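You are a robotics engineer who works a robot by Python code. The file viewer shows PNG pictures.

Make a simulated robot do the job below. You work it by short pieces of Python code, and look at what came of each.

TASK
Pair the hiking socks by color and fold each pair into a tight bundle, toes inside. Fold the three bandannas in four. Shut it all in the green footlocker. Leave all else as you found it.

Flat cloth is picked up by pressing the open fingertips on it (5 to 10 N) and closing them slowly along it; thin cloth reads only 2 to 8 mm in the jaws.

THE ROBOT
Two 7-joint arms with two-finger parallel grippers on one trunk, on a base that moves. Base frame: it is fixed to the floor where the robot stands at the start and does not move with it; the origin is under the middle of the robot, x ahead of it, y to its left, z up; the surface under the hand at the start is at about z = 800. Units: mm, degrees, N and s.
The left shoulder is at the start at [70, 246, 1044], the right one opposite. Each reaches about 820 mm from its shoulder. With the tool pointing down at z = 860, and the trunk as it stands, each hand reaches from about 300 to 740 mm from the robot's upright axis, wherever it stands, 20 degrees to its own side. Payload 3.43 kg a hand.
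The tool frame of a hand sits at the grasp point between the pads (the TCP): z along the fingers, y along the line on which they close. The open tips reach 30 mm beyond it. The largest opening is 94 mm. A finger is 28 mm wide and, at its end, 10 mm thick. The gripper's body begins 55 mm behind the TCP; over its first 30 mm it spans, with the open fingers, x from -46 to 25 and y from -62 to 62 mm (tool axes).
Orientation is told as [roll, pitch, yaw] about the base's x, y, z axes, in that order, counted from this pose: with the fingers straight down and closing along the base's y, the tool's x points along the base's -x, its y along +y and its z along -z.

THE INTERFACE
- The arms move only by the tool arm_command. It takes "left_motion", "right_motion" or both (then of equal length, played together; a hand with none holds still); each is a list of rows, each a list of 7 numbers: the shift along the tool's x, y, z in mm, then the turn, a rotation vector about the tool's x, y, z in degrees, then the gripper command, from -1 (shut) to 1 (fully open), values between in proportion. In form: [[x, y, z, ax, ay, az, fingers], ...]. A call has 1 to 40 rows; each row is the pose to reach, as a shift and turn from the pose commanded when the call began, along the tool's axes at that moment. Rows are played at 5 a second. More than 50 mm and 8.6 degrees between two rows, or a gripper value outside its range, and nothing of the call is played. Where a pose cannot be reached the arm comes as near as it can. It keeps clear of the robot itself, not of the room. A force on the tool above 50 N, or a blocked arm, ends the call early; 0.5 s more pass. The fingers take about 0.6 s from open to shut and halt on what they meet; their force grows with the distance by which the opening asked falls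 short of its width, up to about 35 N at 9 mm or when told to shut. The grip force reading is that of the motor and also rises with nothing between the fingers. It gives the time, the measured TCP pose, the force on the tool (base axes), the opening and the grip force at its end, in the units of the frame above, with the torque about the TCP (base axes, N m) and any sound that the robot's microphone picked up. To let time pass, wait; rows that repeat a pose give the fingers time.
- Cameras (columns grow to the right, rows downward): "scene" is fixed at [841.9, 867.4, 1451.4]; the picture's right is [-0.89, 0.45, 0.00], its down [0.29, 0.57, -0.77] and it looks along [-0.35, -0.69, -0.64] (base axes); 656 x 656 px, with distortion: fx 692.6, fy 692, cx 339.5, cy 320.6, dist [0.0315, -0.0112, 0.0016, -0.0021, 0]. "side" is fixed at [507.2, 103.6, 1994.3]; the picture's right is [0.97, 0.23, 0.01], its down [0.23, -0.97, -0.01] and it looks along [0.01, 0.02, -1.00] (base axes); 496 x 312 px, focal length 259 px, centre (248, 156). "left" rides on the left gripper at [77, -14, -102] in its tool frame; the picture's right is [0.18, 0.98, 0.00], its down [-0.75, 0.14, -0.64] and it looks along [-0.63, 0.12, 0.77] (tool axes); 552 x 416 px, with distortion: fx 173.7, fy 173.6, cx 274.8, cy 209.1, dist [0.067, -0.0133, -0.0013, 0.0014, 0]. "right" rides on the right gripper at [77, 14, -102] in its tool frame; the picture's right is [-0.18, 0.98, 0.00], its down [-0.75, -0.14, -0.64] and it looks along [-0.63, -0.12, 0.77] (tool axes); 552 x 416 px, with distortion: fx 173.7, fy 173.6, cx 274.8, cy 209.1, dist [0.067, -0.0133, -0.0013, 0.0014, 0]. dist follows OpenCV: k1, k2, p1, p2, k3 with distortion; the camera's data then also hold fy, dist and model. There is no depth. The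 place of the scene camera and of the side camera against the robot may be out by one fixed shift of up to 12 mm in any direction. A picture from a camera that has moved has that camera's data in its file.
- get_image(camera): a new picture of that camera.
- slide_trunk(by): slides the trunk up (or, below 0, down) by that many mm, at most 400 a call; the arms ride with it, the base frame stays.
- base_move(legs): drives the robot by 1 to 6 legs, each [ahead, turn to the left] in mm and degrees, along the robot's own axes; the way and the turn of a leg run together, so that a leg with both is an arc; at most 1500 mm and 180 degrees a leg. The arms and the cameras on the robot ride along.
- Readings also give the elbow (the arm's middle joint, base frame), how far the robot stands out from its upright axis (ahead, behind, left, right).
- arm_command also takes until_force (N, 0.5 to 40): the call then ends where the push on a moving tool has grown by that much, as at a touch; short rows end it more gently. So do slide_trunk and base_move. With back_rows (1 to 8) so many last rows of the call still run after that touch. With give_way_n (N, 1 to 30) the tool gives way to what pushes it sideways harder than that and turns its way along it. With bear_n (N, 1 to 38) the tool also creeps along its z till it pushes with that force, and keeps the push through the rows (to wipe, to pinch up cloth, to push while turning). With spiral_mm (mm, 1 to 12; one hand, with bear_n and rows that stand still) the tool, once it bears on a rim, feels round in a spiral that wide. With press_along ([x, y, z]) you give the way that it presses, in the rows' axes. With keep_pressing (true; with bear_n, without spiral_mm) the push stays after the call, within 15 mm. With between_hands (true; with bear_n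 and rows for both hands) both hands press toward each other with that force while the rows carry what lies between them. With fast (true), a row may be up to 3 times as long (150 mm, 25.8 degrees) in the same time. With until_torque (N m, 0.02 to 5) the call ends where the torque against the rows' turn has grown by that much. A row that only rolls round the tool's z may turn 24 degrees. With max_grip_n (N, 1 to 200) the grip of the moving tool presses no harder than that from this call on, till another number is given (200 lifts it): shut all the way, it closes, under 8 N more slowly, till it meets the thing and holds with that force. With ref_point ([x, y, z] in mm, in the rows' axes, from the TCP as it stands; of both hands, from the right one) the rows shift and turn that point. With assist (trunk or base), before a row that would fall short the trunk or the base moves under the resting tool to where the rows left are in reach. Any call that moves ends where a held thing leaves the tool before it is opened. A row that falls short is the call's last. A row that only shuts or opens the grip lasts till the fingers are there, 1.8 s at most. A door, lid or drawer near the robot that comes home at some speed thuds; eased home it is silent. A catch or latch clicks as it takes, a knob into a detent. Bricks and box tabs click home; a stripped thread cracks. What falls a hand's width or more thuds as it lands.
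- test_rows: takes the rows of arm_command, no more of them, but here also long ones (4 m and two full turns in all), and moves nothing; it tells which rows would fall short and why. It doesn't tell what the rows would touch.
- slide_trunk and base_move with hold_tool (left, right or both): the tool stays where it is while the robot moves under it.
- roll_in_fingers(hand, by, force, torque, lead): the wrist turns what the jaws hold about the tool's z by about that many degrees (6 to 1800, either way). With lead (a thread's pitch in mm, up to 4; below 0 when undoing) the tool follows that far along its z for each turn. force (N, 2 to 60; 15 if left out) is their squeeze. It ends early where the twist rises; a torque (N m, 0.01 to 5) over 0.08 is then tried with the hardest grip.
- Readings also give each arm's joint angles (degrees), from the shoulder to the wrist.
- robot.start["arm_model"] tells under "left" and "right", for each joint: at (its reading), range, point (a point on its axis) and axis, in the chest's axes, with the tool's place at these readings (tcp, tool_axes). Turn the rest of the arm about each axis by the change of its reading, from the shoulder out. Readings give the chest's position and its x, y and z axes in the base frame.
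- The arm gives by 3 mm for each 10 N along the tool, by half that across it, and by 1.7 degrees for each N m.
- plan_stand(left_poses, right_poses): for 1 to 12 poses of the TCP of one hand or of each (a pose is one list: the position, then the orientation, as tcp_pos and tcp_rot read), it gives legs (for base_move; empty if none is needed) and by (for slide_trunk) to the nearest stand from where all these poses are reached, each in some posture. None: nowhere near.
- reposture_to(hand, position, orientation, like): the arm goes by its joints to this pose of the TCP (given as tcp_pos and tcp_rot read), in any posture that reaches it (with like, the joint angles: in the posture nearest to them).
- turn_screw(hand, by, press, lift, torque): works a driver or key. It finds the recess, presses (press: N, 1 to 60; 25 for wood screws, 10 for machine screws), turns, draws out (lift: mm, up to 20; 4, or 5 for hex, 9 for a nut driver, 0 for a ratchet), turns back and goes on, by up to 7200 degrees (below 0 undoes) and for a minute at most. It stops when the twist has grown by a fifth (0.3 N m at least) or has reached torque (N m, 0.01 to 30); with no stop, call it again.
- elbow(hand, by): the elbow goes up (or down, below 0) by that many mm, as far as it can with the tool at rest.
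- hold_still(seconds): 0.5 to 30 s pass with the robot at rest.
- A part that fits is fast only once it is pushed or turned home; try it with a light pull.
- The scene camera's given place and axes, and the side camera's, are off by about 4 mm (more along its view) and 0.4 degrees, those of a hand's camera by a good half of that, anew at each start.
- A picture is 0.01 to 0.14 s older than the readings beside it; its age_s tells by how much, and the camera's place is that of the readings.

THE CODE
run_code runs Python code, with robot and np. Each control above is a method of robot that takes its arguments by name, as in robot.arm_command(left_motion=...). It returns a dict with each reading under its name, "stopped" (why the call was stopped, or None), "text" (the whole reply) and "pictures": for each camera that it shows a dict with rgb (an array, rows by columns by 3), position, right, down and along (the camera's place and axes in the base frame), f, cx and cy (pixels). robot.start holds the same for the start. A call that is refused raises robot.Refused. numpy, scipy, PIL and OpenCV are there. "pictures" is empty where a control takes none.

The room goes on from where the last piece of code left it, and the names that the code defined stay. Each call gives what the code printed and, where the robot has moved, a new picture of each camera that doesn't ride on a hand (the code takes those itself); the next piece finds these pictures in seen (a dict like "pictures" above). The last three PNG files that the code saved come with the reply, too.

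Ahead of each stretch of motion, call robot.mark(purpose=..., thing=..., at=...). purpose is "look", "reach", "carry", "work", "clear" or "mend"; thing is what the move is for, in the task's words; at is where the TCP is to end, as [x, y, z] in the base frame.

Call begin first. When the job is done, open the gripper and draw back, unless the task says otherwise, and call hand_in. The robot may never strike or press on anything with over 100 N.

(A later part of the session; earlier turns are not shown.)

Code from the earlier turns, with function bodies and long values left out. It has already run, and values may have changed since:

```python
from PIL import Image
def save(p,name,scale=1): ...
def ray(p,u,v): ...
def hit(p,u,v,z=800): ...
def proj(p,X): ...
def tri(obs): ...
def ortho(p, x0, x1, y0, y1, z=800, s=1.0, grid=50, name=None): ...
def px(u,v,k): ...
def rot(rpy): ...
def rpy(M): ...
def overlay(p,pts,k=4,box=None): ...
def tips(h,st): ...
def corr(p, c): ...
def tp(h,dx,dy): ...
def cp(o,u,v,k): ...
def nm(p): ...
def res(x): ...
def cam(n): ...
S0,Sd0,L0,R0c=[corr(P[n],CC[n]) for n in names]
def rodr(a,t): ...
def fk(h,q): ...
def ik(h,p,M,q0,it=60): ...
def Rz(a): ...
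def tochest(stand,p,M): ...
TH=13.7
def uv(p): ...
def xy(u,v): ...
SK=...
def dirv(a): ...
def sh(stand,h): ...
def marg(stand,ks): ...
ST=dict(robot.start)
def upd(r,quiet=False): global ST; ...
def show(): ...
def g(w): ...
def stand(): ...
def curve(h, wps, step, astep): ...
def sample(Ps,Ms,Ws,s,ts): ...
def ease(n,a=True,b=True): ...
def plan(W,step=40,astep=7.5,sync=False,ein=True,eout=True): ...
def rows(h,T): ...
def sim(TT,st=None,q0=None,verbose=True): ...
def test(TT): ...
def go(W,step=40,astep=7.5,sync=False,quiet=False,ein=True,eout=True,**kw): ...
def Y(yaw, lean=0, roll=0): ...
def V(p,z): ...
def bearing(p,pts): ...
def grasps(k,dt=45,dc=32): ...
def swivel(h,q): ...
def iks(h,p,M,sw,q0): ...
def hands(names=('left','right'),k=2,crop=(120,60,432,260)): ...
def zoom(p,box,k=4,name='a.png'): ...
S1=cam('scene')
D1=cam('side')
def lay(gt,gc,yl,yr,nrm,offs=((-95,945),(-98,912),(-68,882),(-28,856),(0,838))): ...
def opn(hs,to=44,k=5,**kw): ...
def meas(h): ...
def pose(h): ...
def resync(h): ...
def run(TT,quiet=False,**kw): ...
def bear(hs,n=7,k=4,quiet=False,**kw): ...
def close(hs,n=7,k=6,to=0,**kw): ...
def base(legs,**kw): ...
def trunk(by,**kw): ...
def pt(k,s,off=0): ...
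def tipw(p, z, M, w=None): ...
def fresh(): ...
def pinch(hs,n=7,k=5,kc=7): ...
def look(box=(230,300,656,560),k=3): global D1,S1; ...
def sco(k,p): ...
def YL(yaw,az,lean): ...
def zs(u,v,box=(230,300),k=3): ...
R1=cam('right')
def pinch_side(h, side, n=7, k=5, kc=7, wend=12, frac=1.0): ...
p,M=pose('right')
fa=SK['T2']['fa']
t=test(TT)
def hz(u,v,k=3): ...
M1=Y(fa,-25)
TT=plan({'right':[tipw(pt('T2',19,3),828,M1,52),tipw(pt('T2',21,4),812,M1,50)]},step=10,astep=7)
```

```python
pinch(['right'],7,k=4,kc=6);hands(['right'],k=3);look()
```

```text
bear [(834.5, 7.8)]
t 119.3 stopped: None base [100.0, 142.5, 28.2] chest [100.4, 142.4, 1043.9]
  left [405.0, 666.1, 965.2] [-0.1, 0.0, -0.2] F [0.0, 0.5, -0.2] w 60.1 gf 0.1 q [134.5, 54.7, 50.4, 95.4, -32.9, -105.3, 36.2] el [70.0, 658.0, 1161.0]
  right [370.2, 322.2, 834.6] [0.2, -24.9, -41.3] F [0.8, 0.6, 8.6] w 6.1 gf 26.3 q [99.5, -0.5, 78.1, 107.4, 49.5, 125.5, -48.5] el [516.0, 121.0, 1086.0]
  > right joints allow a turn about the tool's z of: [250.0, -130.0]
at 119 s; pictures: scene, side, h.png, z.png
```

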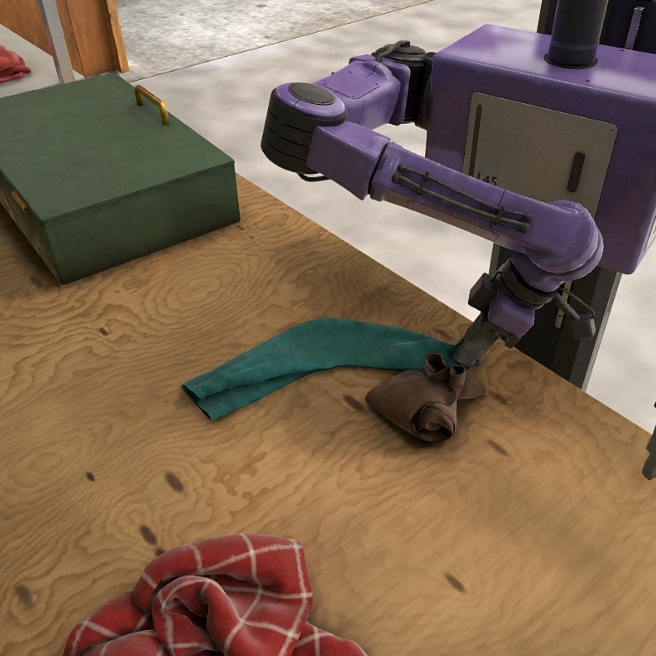

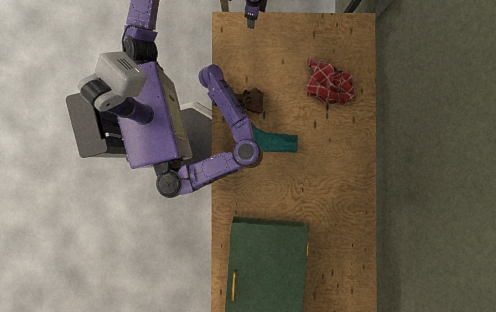

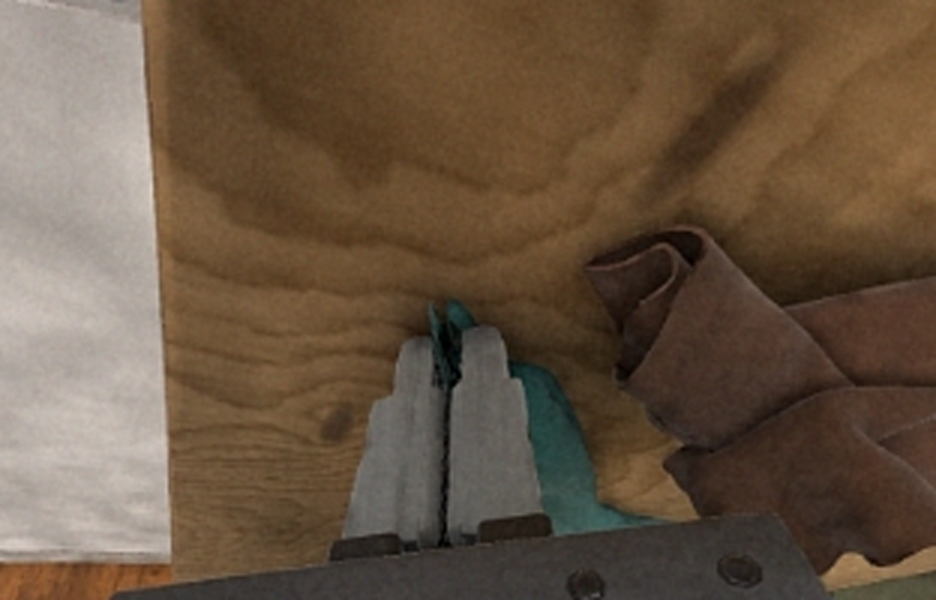

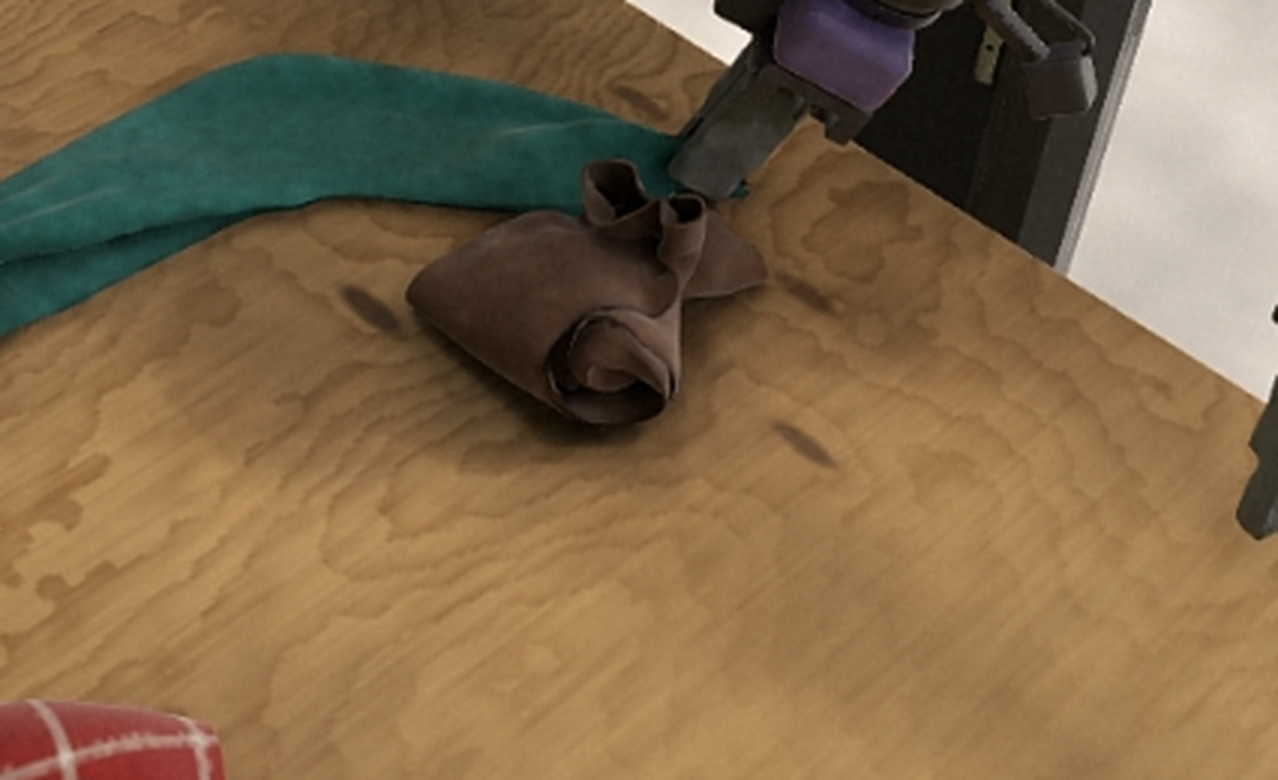

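```python
A=[(31,838,-10),(55,863,14),(90,871,37),(126,859,50),(150,835,53),(154,825,53)]
TT=plan({'right':[tipw(pt('T2',s,3),z,Y(fa,l),0) for s,z,l in A]},step=18,astep=6.5)
sim(TT);t=test(TT)
if 'every row' in t['text']:
    robot.mark(purpose='work',thing='fold the toes of the teal socks',at=list(TT['right'][0][-1]))
    run(TT);hands(['right'],k=3);look((150,240,576,500))
```

```text
right n 17 maxerr 0.4 qend [ 49.  65. 121. 118.  98.  82. -95.] qmin [ 49.   2.  80. 109.  50.  82. -95.] qmax [ 99.  65. 122. 127.  98. 124. -48.] elbow zmin 959.0
TEST every row is in reach
t 124.3 stopped: stopped in row 17 (right hand): the arm was blocked (forearm on something outside); the commanded pose is now the measured one base [99.9, 142.5, 28.1] chest [100.3, 142.5, 1043.2]
  left [405.3, 665.8, 966.0] [-0.1, 0.0, -0.3] F [0.3, 0.5, 0.2] w 60.1 gf 0.1 q [134.7, 54.6, 50.4, 95.3, -32.7, -105.4, 36.2] el [70.0, 658.0, 1161.0]
  right [498.1, 212.7, 847.4] [-0.5, 53.1, -41.2] F [0.3, 0.8, 1.3] w 6.1 gf 25.6 q [56.4, 65.7, 113.5, 117.0, 102.0, 80.4, -96.0] el [509.0, -205.0, 974.0]
  > right joints allow a turn about the tool's z of: [270.0, -70.0]
  > the right forearm leant on something, up to 53 N
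  > hardest press of base, trunk or arm so far: 46 N
  > stops so far: 1
  > stopped in row 17 (right hand): the arm was blocked (forearm on something outside); the commanded pose is now the measured one
at 124 s; hardest press of base, trunk or arm so far: 46 N; pictures: scene, side, h.png, z.png
```

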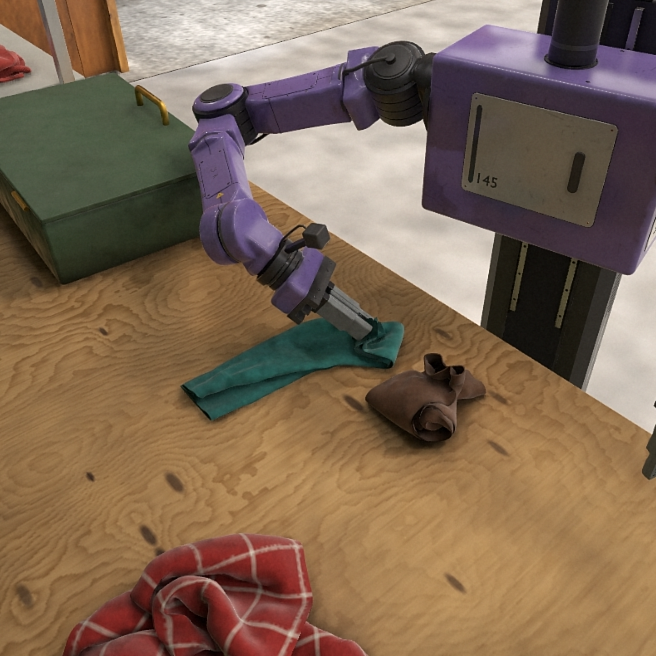

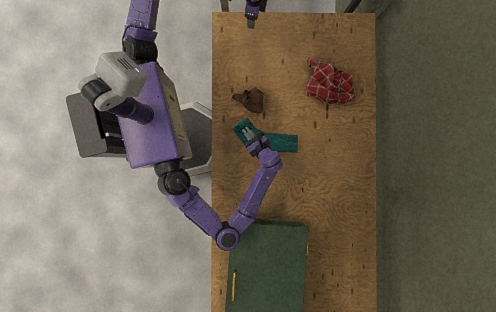

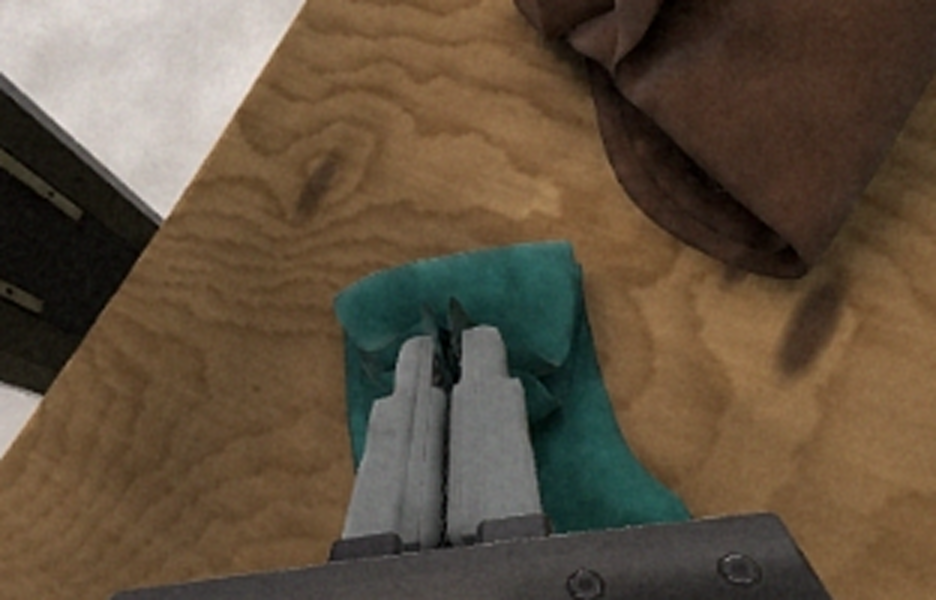

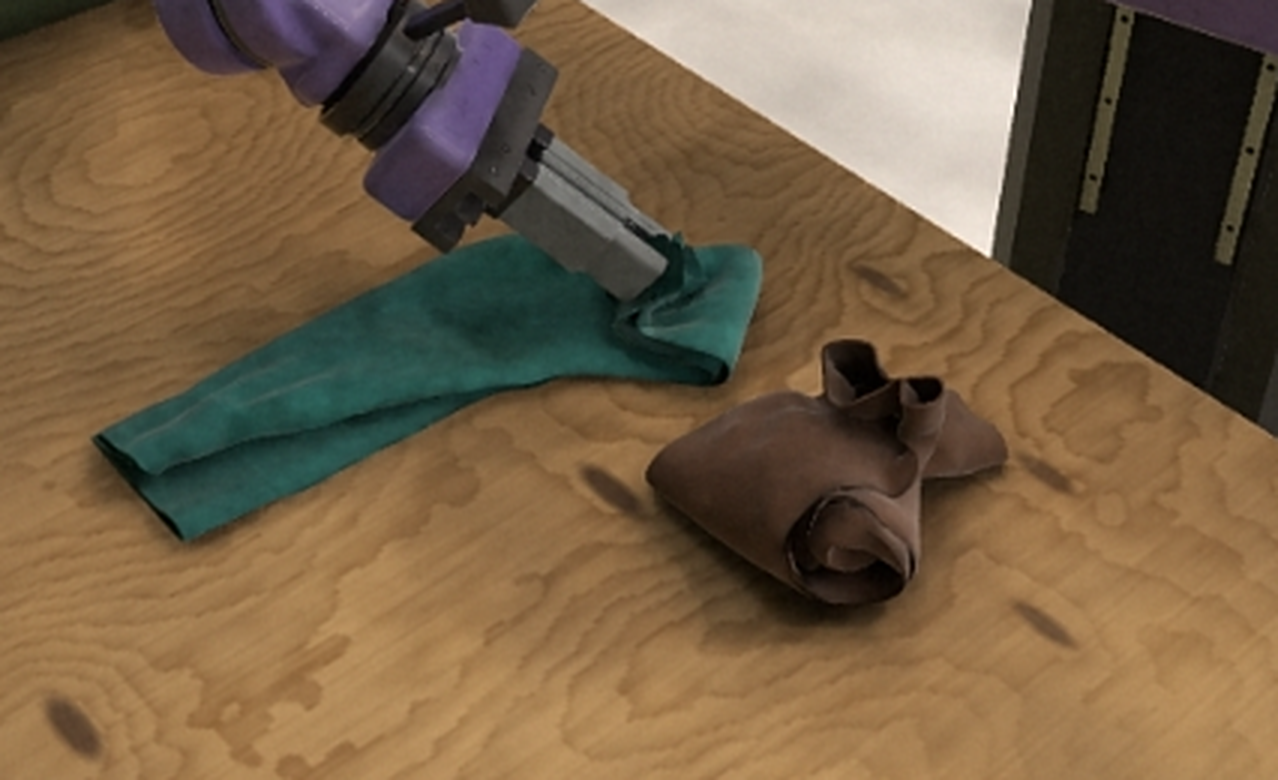

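```python
robot.mark(purpose='mend',thing='raise the right elbow off the footlocker',at=list(meas('right')[0]))
upd(robot.elbow(hand='right',by=130));fresh()
S1=cam('scene');D1=cam('side')
a=np.hstack([zoom(S0,(0,50,270,300),3,None),zoom(S1,(0,50,270,300),3,None)]);Image.fromarray(a).save('a.png')
a=np.hstack([zoom(Sd0,(205,200,335,312),6,None),zoom(D1,(205,200,335,312),6,None)]);Image.fromarray(a).save('b.png')
```

```text
t 126.2 stopped: None base [100.0, 142.5, 28.2] chest [100.7, 142.6, 1043.5]
  left [405.6, 665.8, 965.2] [-0.1, 0.0, -0.2] F [0.3, 1.0, 0.3] w 60.1 gf 0.2 q [134.5, 54.6, 50.5, 95.3, -32.8, -105.3, 36.3] el [70.0, 658.0, 1161.0]
  right [498.1, 213.4, 848.0] [-0.5, 53.1, -41.2] F [1.3, 0.4, 1.1] w 6.1 gf 25.8 q [117.1, 59.9, 45.1, 117.0, 137.6, 61.1, -110.3] el [529.0, -180.0, 1099.0]
  > the right forearm leant on something, up to 4 N
  > hardest press of base, trunk or arm so far: 46 N
  > stops so far: 1
at 126 s; hardest press of base, trunk or arm so far: 46 N; pictures: scene, side, a.png, b.png
```

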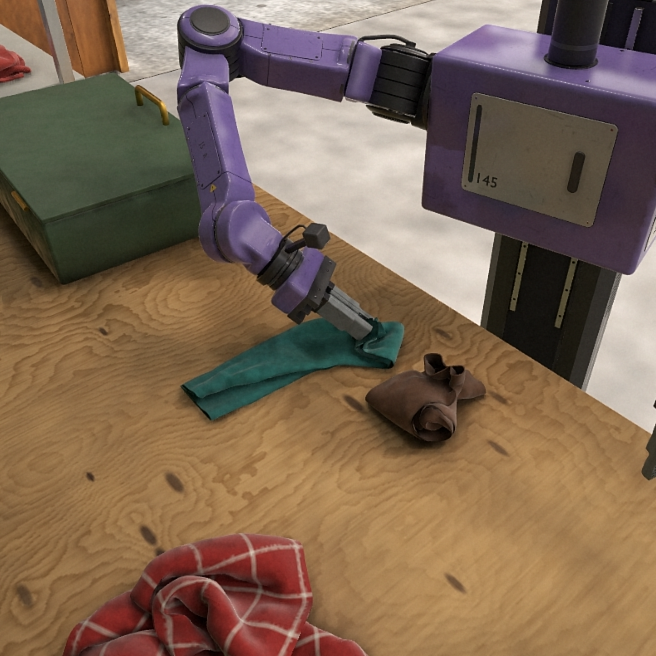

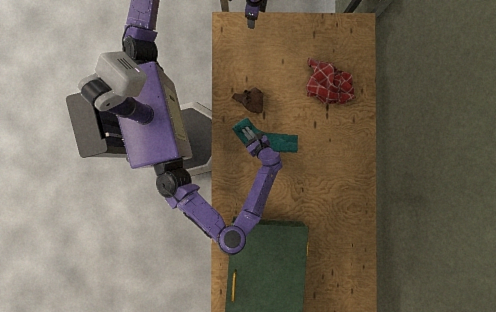

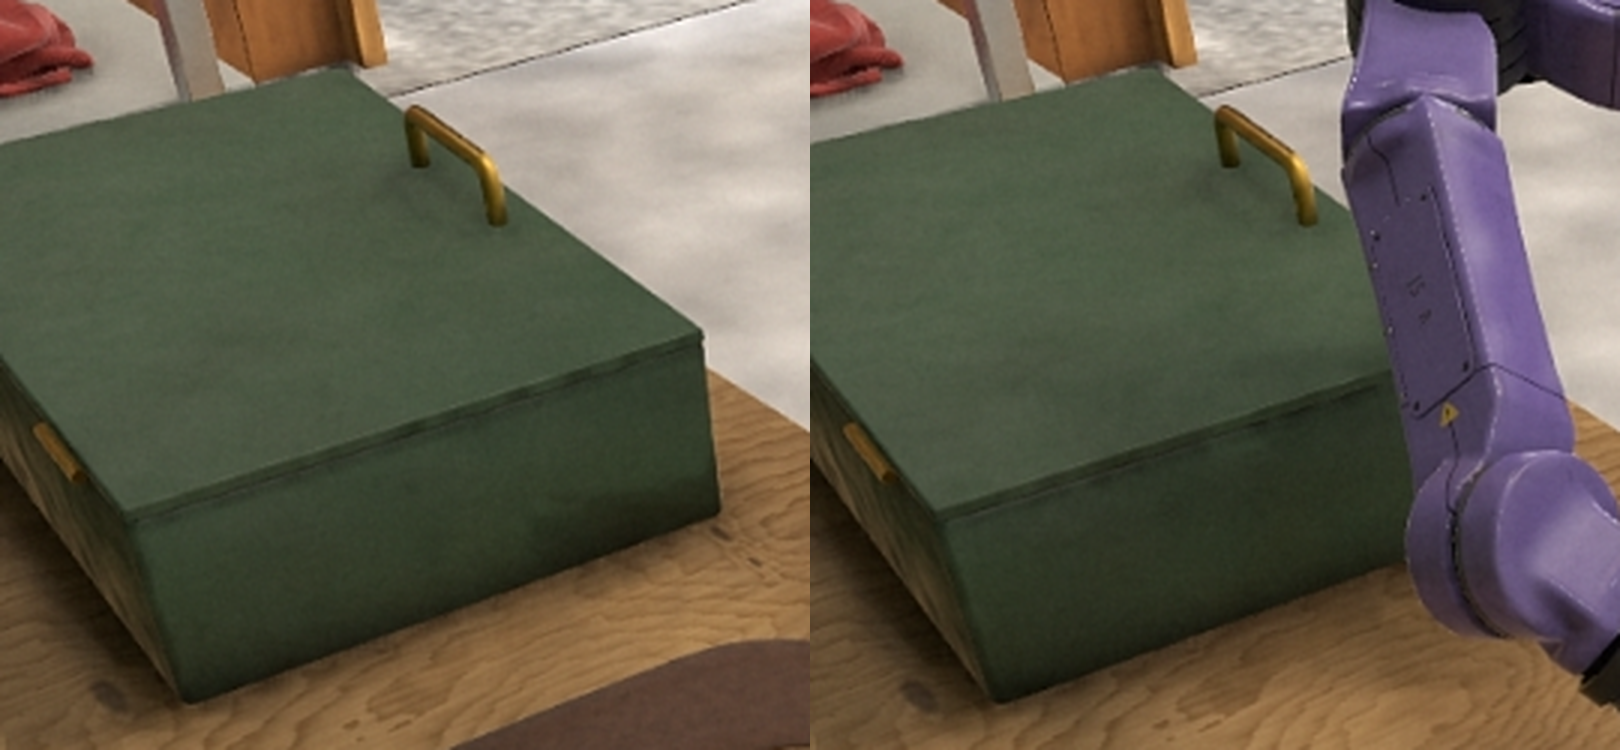

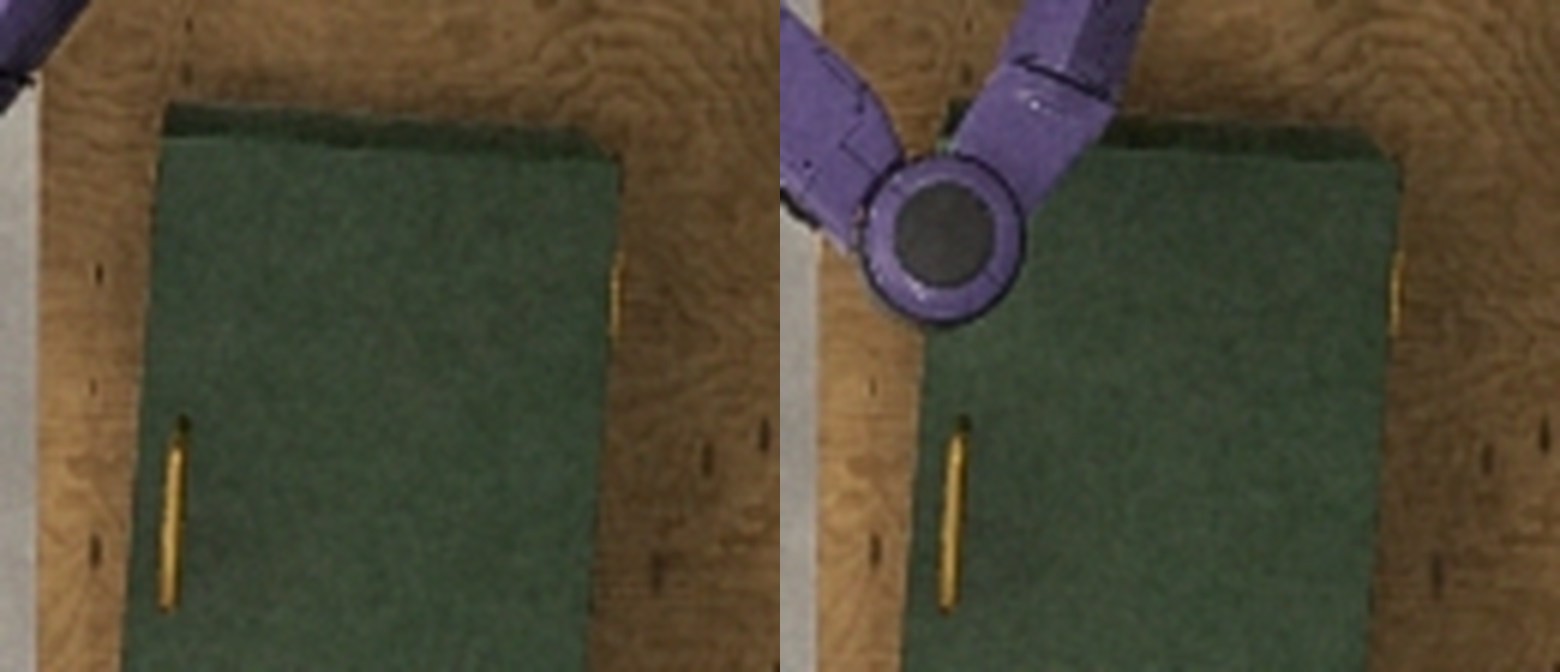

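```python
BO=np.array([518,-168.]);BA=9.7
def sd_box(P_,c,Rm,half):
    d=np.abs((P_-c)@Rm)-half;return np.linalg.norm(np.maximum(d,0),axis=-1)+np.minimum(d.max(-1),0)
OBS={'locker':(V(BO+158*dirv(BA)+245*dirv(BA-90),859),Rz(BA),np.array([160,247,59.])),
'handle':(V(BO+25*dirv(BA)+245*dirv(BA-90),935),Rz(BA),np.array([8,65,22.])),
'table':(V(xy(745,-195),780),Rz(TH),np.array([378,850,20.])),
'postL':(np.array([250,772,1200.]),Rz(TH),np.array([17,17,1200.])),
'postR':(np.array([675,-945,1200.]),Rz(TH),np.array([25,25,1200.]))}
def links(h,q,st):
    p,M,ps,_=fk(h,q);B=Rz(st[2]);o=np.array([st[0],st[1],st[3]])
    s,e,w=[B@ps[i]+o for i in(1,3,5)];f=B@(p-120*M[:,2])+o
    pts=[s+(e-s)*t for t in np.linspace(0,1,6)]+[e+(w-e)*t for t in np.linspace(0,1,8)[1:]]+[(w+f)/2,f]
    rad=[70,65,60,60,65,72,65,55,50,50,50,55,60,52,45]
    return np.array(pts),np.array(rad)
def sim(TT,st=None,q0=None,verbose=True):
    global MINCL
    st=st or stand();out={};MINCL=1e9
    for h,T in TT.items():
        q=np.array(ST[h+'_joint angles']) if q0 is None else q0[h];qs=[];es=[];cl={k:1e9 for k in OBS}
        for p,M,w in zip(*T):
            q,e=ik(h,*tochest(st,p,M),q);qs.append(q);es.append(e)
            pts,rad=links(h,q,st)
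            for k,o in OBS.items(): cl[k]=min(cl[k],(sd_box(pts,*o)-rad).min())
        qs=np.array(qs);out[h]=qs[-1];k=min(cl,key=cl.get);MINCL=min(MINCL,cl[k])
        if verbose: print(h,'n',len(qs),'maxerr',round(max(es),1),'qend',qs[-1].round(0),'qmin',qs.min(0).round(0),'qmax',qs.max(0).round(0),'clear',k,round(cl[k]),'elbow end',pts[5].round(0))
    return out
def ok(TT,need=35):
    sim(TT);t=test(TT)
    good='every row' in t['text'] and MINCL>need
    if not good: print('NOT RUN',MINCL)
    return good
for a in ((335,298),(572,241)): print(hit(R1,*hz(*a),816),sco('T2',hit(R1,*hz(*a),816)))
robot.mark(purpose='clear',thing='teal socks',at=[480,235,915])
opn(['right'],54,3)
TT=plan({'right':[tipw(pt('T2',176,3),853,Y(fa,48),56),tipw(pt('T2',160,3),895,YL(-75,fa,22),54),tipw(pt('T2',128,3),880,YL(-122,fa,-4),52)]},step=32,astep=8)
if ok(TT):
    run(TT);hands(['right'],k=3);look((150,240,576,500))
    a=ortho(R1,380,650,100,330,z=815,s=3);c=ortho(S1,380,650,100,330,z=815,s=3)
    Image.fromarray(np.hstack([a,c])).save('a.png')
```

```text
[422.8 223.7 816. ] [115.  -35.3]
[472.3 287.7 816. ] [110.3  45.5]
t 127.1 stopped: None base [100.0, 142.5, 28.2] chest [101.0, 142.4, 1043.5]
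  left [405.9, 665.7, 965.3] [-0.1, 0.0, -0.2] F [0.2, 0.7, 0.6] w 60.1 gf 0.0 q [134.5, 54.6, 50.5, 95.3, -32.8, -105.3, 36.3] el [70.0, 658.0, 1161.0]
  right [498.5, 213.5, 847.0] [-0.6, 53.1, -41.3] F [1.5, 0.7, 0.0] w 54.0 gf 0.1 q [116.9, 59.8, 45.2, 116.9, 137.6, 61.0, -110.3] el [529.0, -180.0, 1099.0]
  > right joints allow a turn about the tool's z of: [300.0, -70.0]
  > hardest press of base, trunk or arm so far: 46 N
  > stops so far: 1
right n 17 maxerr 0.4 qend [158.  11.  41. 125. 129.  60.  14.] qmin [ 120.   11.   38.  118.  124.   59. -109.] qmax [158.  62.  44. 128. 135.  67.  14.] clear table 88 elbow end [ 411.  -12. 1301.]
TEST every row is in reach
t 131.2 stopped: None base [100.0, 142.5, 28.2] chest [101.1, 142.3, 1043.0]
  left [406.0, 665.5, 965.2] [-0.1, 0.0, -0.2] F [0.3, 0.4, 0.5] w 60.1 gf 0.0 q [134.5, 54.6, 50.5, 95.3, -32.8, -105.4, 36.3] el [70.0, 658.0, 1160.0]
  right [456.4, 245.0, 910.2] [4.1, -0.5, -122.0] F [0.7, -0.6, -0.3] w 54.0 gf 0.1 q [156.5, 12.5, 41.6, 124.8, 126.6, 61.1, 15.8] el [418.0, -16.0, 1297.0]
  > right joints allow a turn about the tool's z of: [170.0, -190.0]
  > hardest press of base, trunk or arm so far: 46 N
  > stops so far: 1
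at 131 s; hardest press of base, trunk or arm so far: 46 N; pictures: scene, side, h.png, z.png, a.png
```

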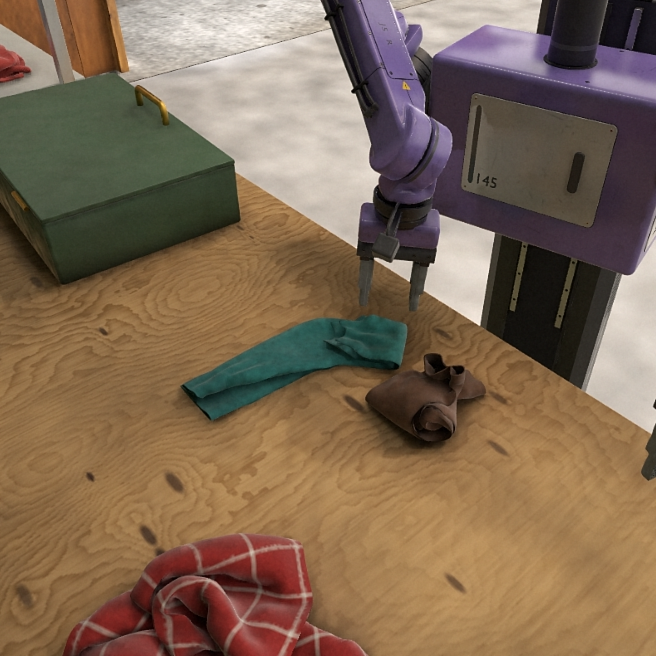

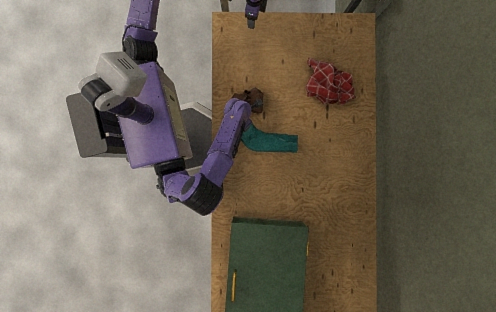

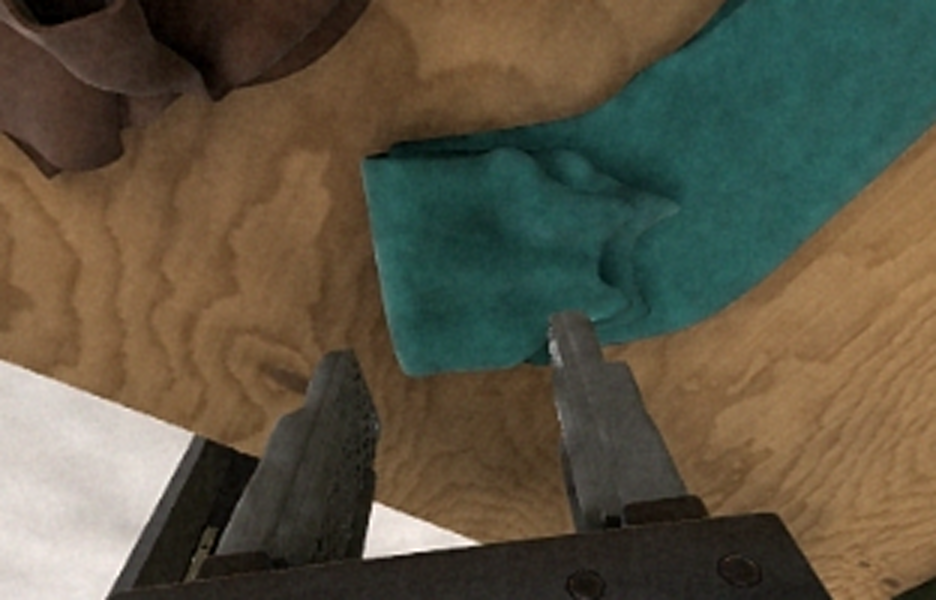

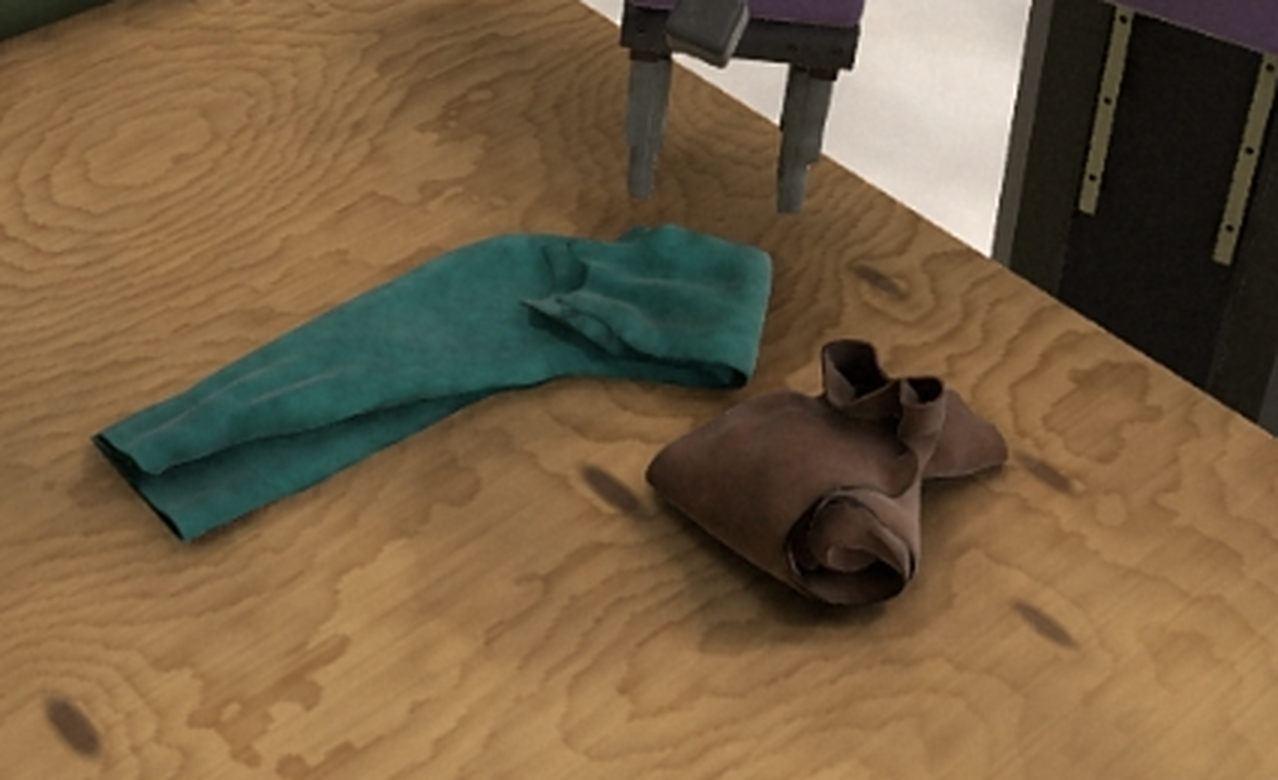

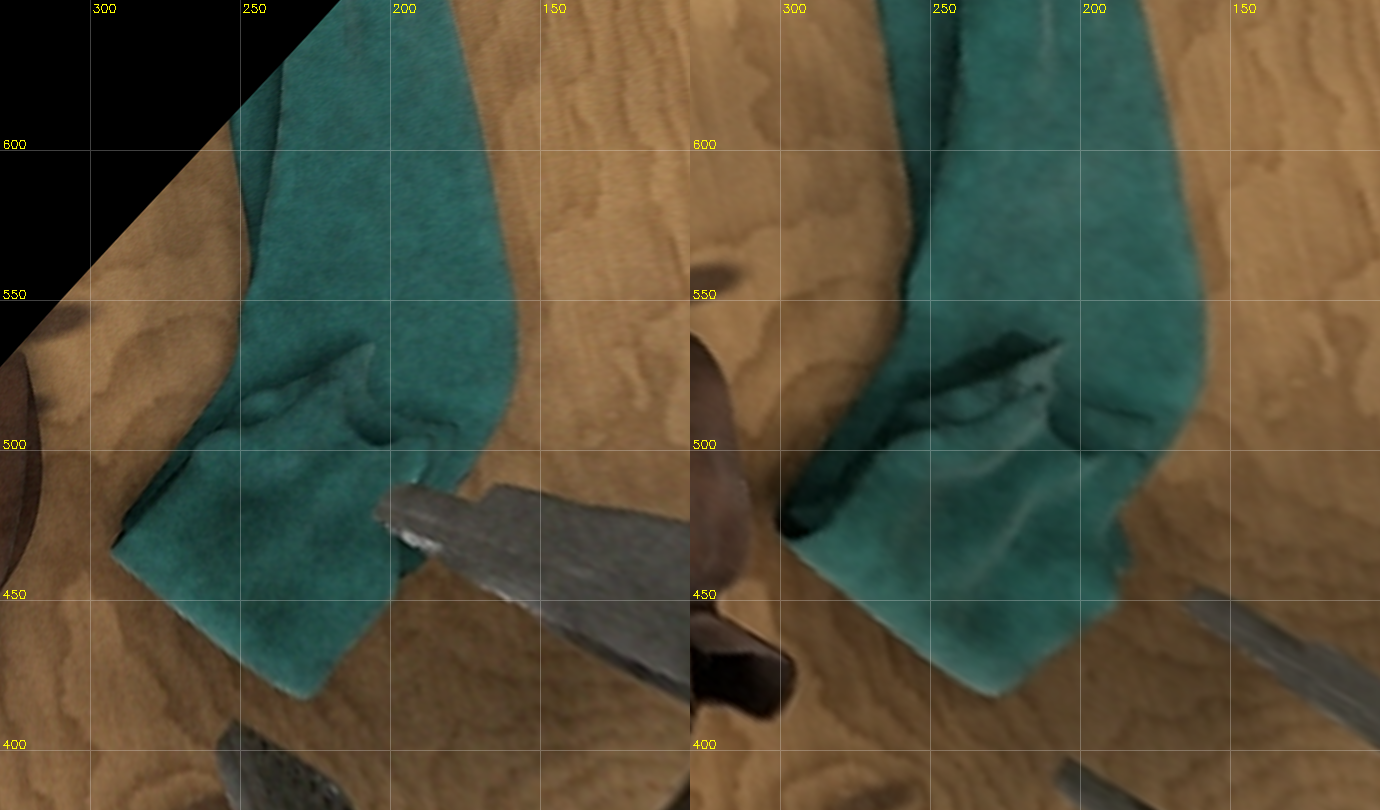

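```python
cr=np.array([442.5,260.5]);az=-38
c0=cr+16*dirv(az);M2=YL(az-90,az,-10)
TT=plan({'right':[tipw(c0+[-2,2],845,M2,52),tipw(c0,810,M2,52)]},step=22)
if ok(TT):
    robot.mark(purpose='reach',thing='folded foot of the teal socks',at=list(TT['right'][0][-1]))
    run(TT,quiet=True)
    pinch_side('right',+1,k=4);hands(['right'],k=3);look((150,240,576,500))
```

```text
right n 6 maxerr 0.3 qend [151.  -2.  40. 124. 125.  49.  34.] qmin [151.  -2.  40. 124. 125.  49.  19.] qmax [156.  10.  42. 124. 127.  60.  34.] clear table 113 elbow end [ 409.   58. 1283.]
TEST every row is in reach
bear [451.4, 252.6, 835.8] [0.9, -1.2, 9.0]
t 135.5 stopped: None base [100.0, 142.5, 28.2] chest [100.2, 142.6, 1043.7]
  left [405.1, 665.9, 965.2] [-0.1, -0.1, -0.2] F [0.1, 0.3, 0.1] w 60.1 gf 0.1 q [134.4, 54.6, 50.5, 95.4, -32.9, -105.3, 36.2] el [70.0, 658.0, 1161.0]
  right [467.0, 240.7, 836.3] [10.1, 0.4, -127.8] F [-1.6, 0.9, 5.7] w 7.2 gf 32.4 q [150.4, 0.4, 36.4, 125.0, 123.2, 47.7, 33.1] el [416.0, 50.0, 1284.0]
  > right joints allow a turn about the tool's z of: [110.0, -210.0]
  > hardest press of base, trunk or arm so far: 46 N
  > stops so far: 1
at 136 s; hardest press of base, trunk or arm so far: 46 N; pictures: scene, side, h.png, z.png
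```

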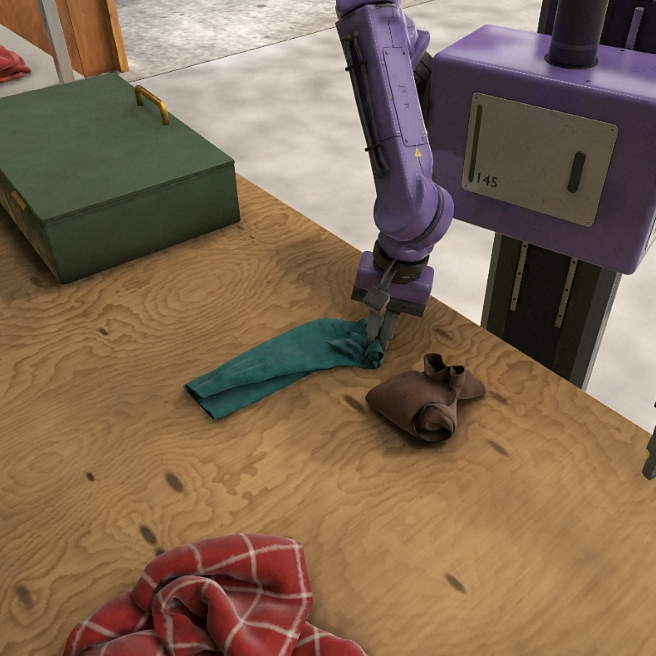

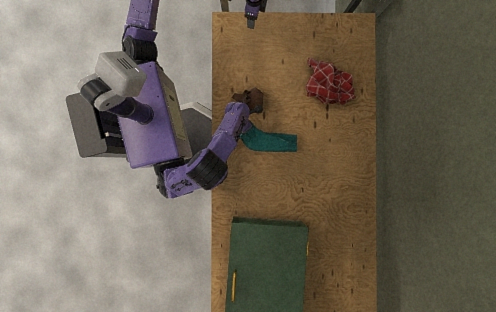

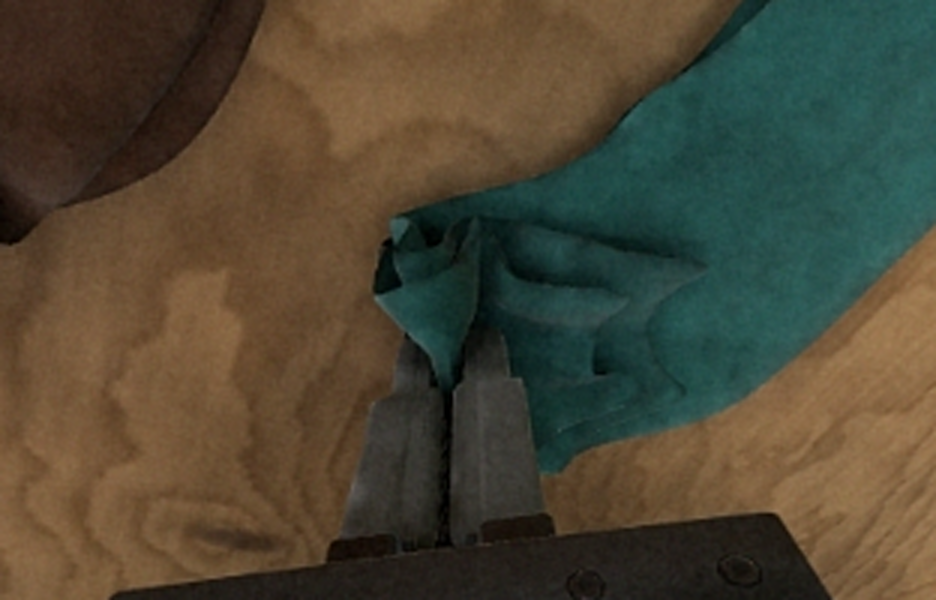

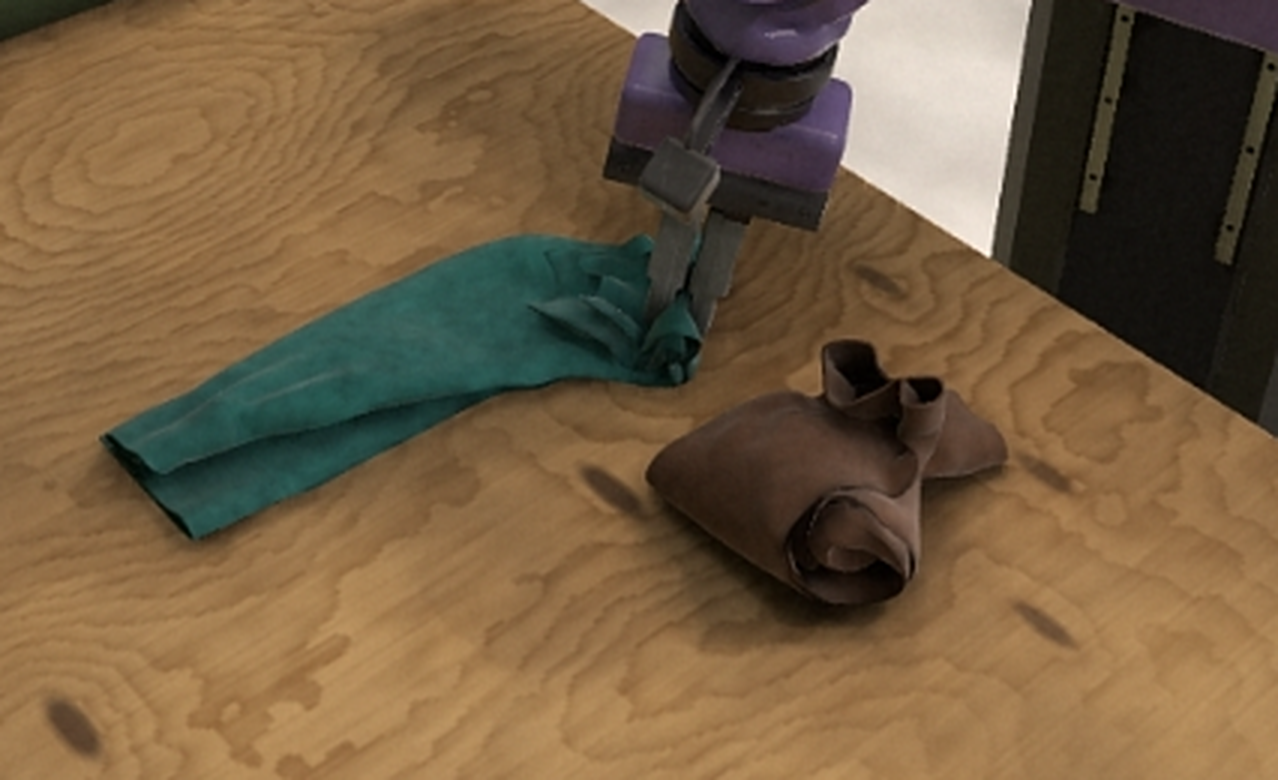

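```python
cz=4
A=[tipw([477,234],838,YL(-126,-36,0),0),tipw([503,217],864,YL(-114,-24,16),0),tipw([543,202],863,YL(-96,-6,33),0),tipw([577,200],830,YL(cz-90,cz,43),0)]
TT=plan({'right':A},step=18,astep=6.5)
if ok(TT):
    robot.mark(purpose='work',thing='fold the teal socks over',at=list(TT['right'][0][-1]))
    run(TT);hands(['right'],k=3);look((150,240,576,500))
```

```text
right n 14 maxerr 0.3 qend [118.  28.  36.  80. 125. 107. -79.] qmin [118.   3.  34.  80. 124.  48. -79.] qmax [151.  37.  37. 126. 128. 107.  31.] clear table 95 elbow end [ 551.  -31. 1145.]
TEST every row is in reach
t 138.8 stopped: None base [100.0, 142.5, 28.2] chest [101.0, 142.4, 1043.7]
  left [405.9, 665.7, 965.1] [-0.1, 0.0, -0.2] F [0.7, 0.4, 0.3] w 60.1 gf 0.0 q [134.5, 54.6, 50.5, 95.4, -32.9, -105.3, 36.2] el [70.0, 658.0, 1161.0]
  right [598.2, 200.4, 850.6] [-43.3, -0.2, -86.4] F [0.6, 0.2, -0.4] w 6.8 gf 30.9 q [116.8, 28.5, 37.5, 79.9, 124.3, 107.7, -78.8] el [553.0, -34.0, 1141.0]
  > right joints allow a turn about the tool's z of: [270.0, -100.0]
  > hardest press of base, trunk or arm so far: 46 N
  > stops so far: 1
at 139 s; hardest press of base, trunk or arm so far: 46 N; pictures: scene, side, h.png, z.png
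```

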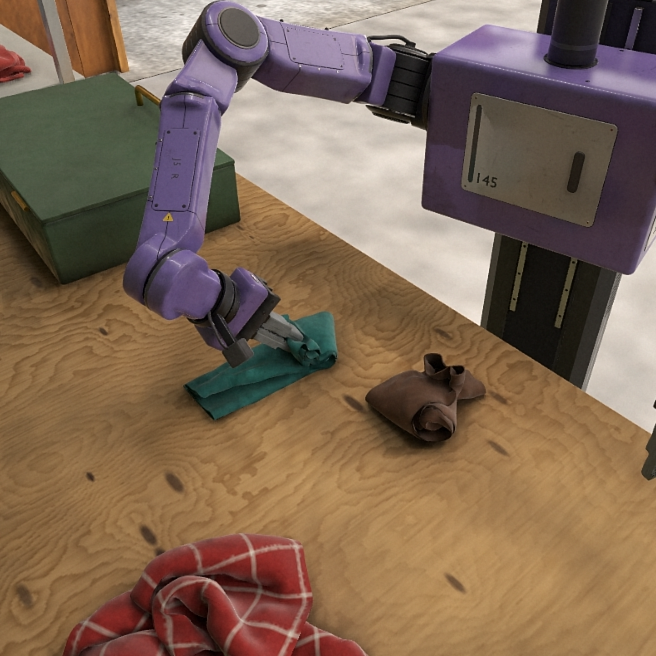

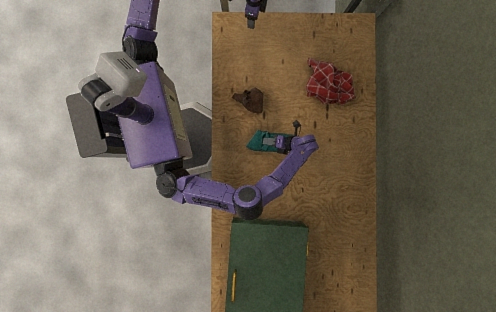

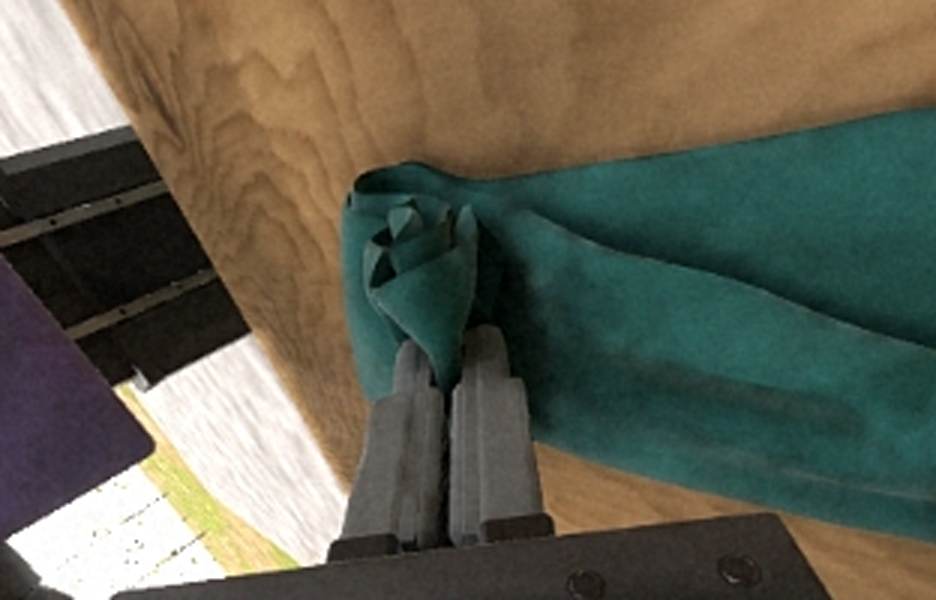

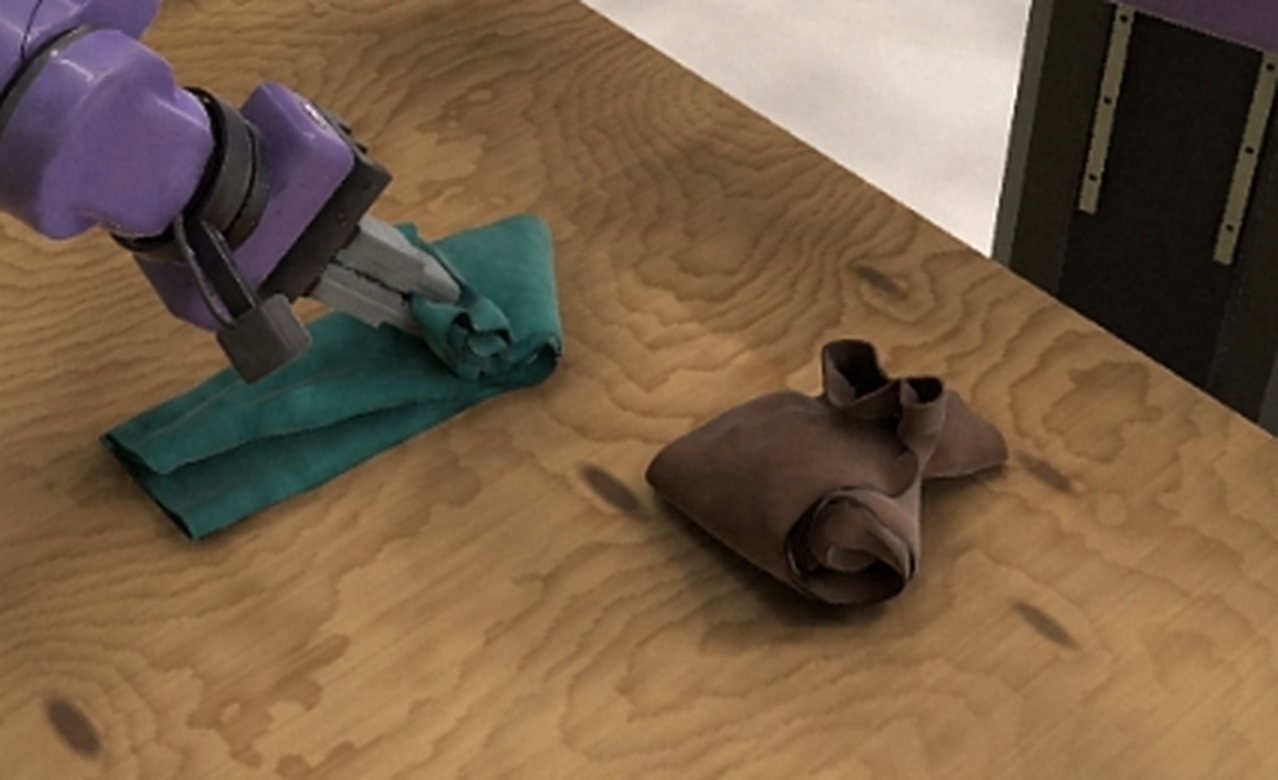

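```python
robot.mark(purpose='clear',thing='teal socks',at=[700,222,900])
opn(['right'],32,3)
p,M=pose('right')
TT=plan({'right':[(p-38*M[:,2],None,36),([675,212,912],YL(-120,10,22),70),([708,224,890],YL(-158,16,18),86)]},step=36,astep=8)
if ok(TT):
    run(TT);hands(['right'],k=2,crop=(0,0,552,300));look((150,240,576,500))
    a=ortho(R1,460,760,110,310,z=808,s=3);c=ortho(S1,460,760,110,310,z=808,s=3)
    Image.fromarray(np.hstack([a,c])).save('a.png')
```

```text
t 140.2 stopped: None base [100.0, 142.5, 28.2] chest [101.0, 142.4, 1043.7]
  left [405.9, 665.7, 965.1] [-0.1, 0.0, -0.2] F [0.4, 0.3, 0.3] w 60.1 gf 0.1 q [134.5, 54.6, 50.5, 95.4, -32.9, -105.3, 36.2] el [70.0, 658.0, 1161.0]
  right [598.1, 200.8, 850.5] [-43.2, -0.2, -86.3] F [0.8, -0.3, -0.3] w 32.0 gf 0.1 q [116.8, 28.4, 37.5, 79.8, 124.3, 107.7, -78.8] el [553.0, -33.0, 1141.0]
  > right joints allow a turn about the tool's z of: [270.0, -100.0]
  > hardest press of base, trunk or arm so far: 46 N
  > stops so far: 1
right n 16 maxerr 0.5 qend [123.  15.  27.  64. 125. 100. -10.] qmin [117.  15.  27.  64. 121. 100. -86.] qmax [127.  28.  37.  78. 125. 118. -10.] clear table 106 elbow end [ 530.   24. 1176.]
TEST every row is in reach
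t 144.2 stopped: None base [100.0, 142.5, 28.2] chest [100.9, 142.3, 1043.3]
  left [405.8, 665.6, 965.2] [-0.1, 0.0, -0.2] F [0.3, 0.1, 0.4] w 60.1 gf 0.0 q [134.5, 54.6, 50.5, 95.3, -32.8, -105.3, 36.3] el [70.0, 658.0, 1160.0]
  right [708.6, 222.7, 888.0] [-1.8, -18.3, -157.9] F [0.7, -0.3, 0.1] w 86.8 gf 0.1 q [122.8, 14.1, 25.6, 63.1, 126.0, 100.6, -10.3] el [529.0, 26.0, 1175.0]
  > right joints allow a turn about the tool's z of: [200.0, -160.0]
  > hardest press of base, trunk or arm so far: 46 N
  > stops so far: 1
at 144 s; hardest press of base, trunk or arm so far: 46 N; pictures: scene, side, h.png, z.png, a.png
```

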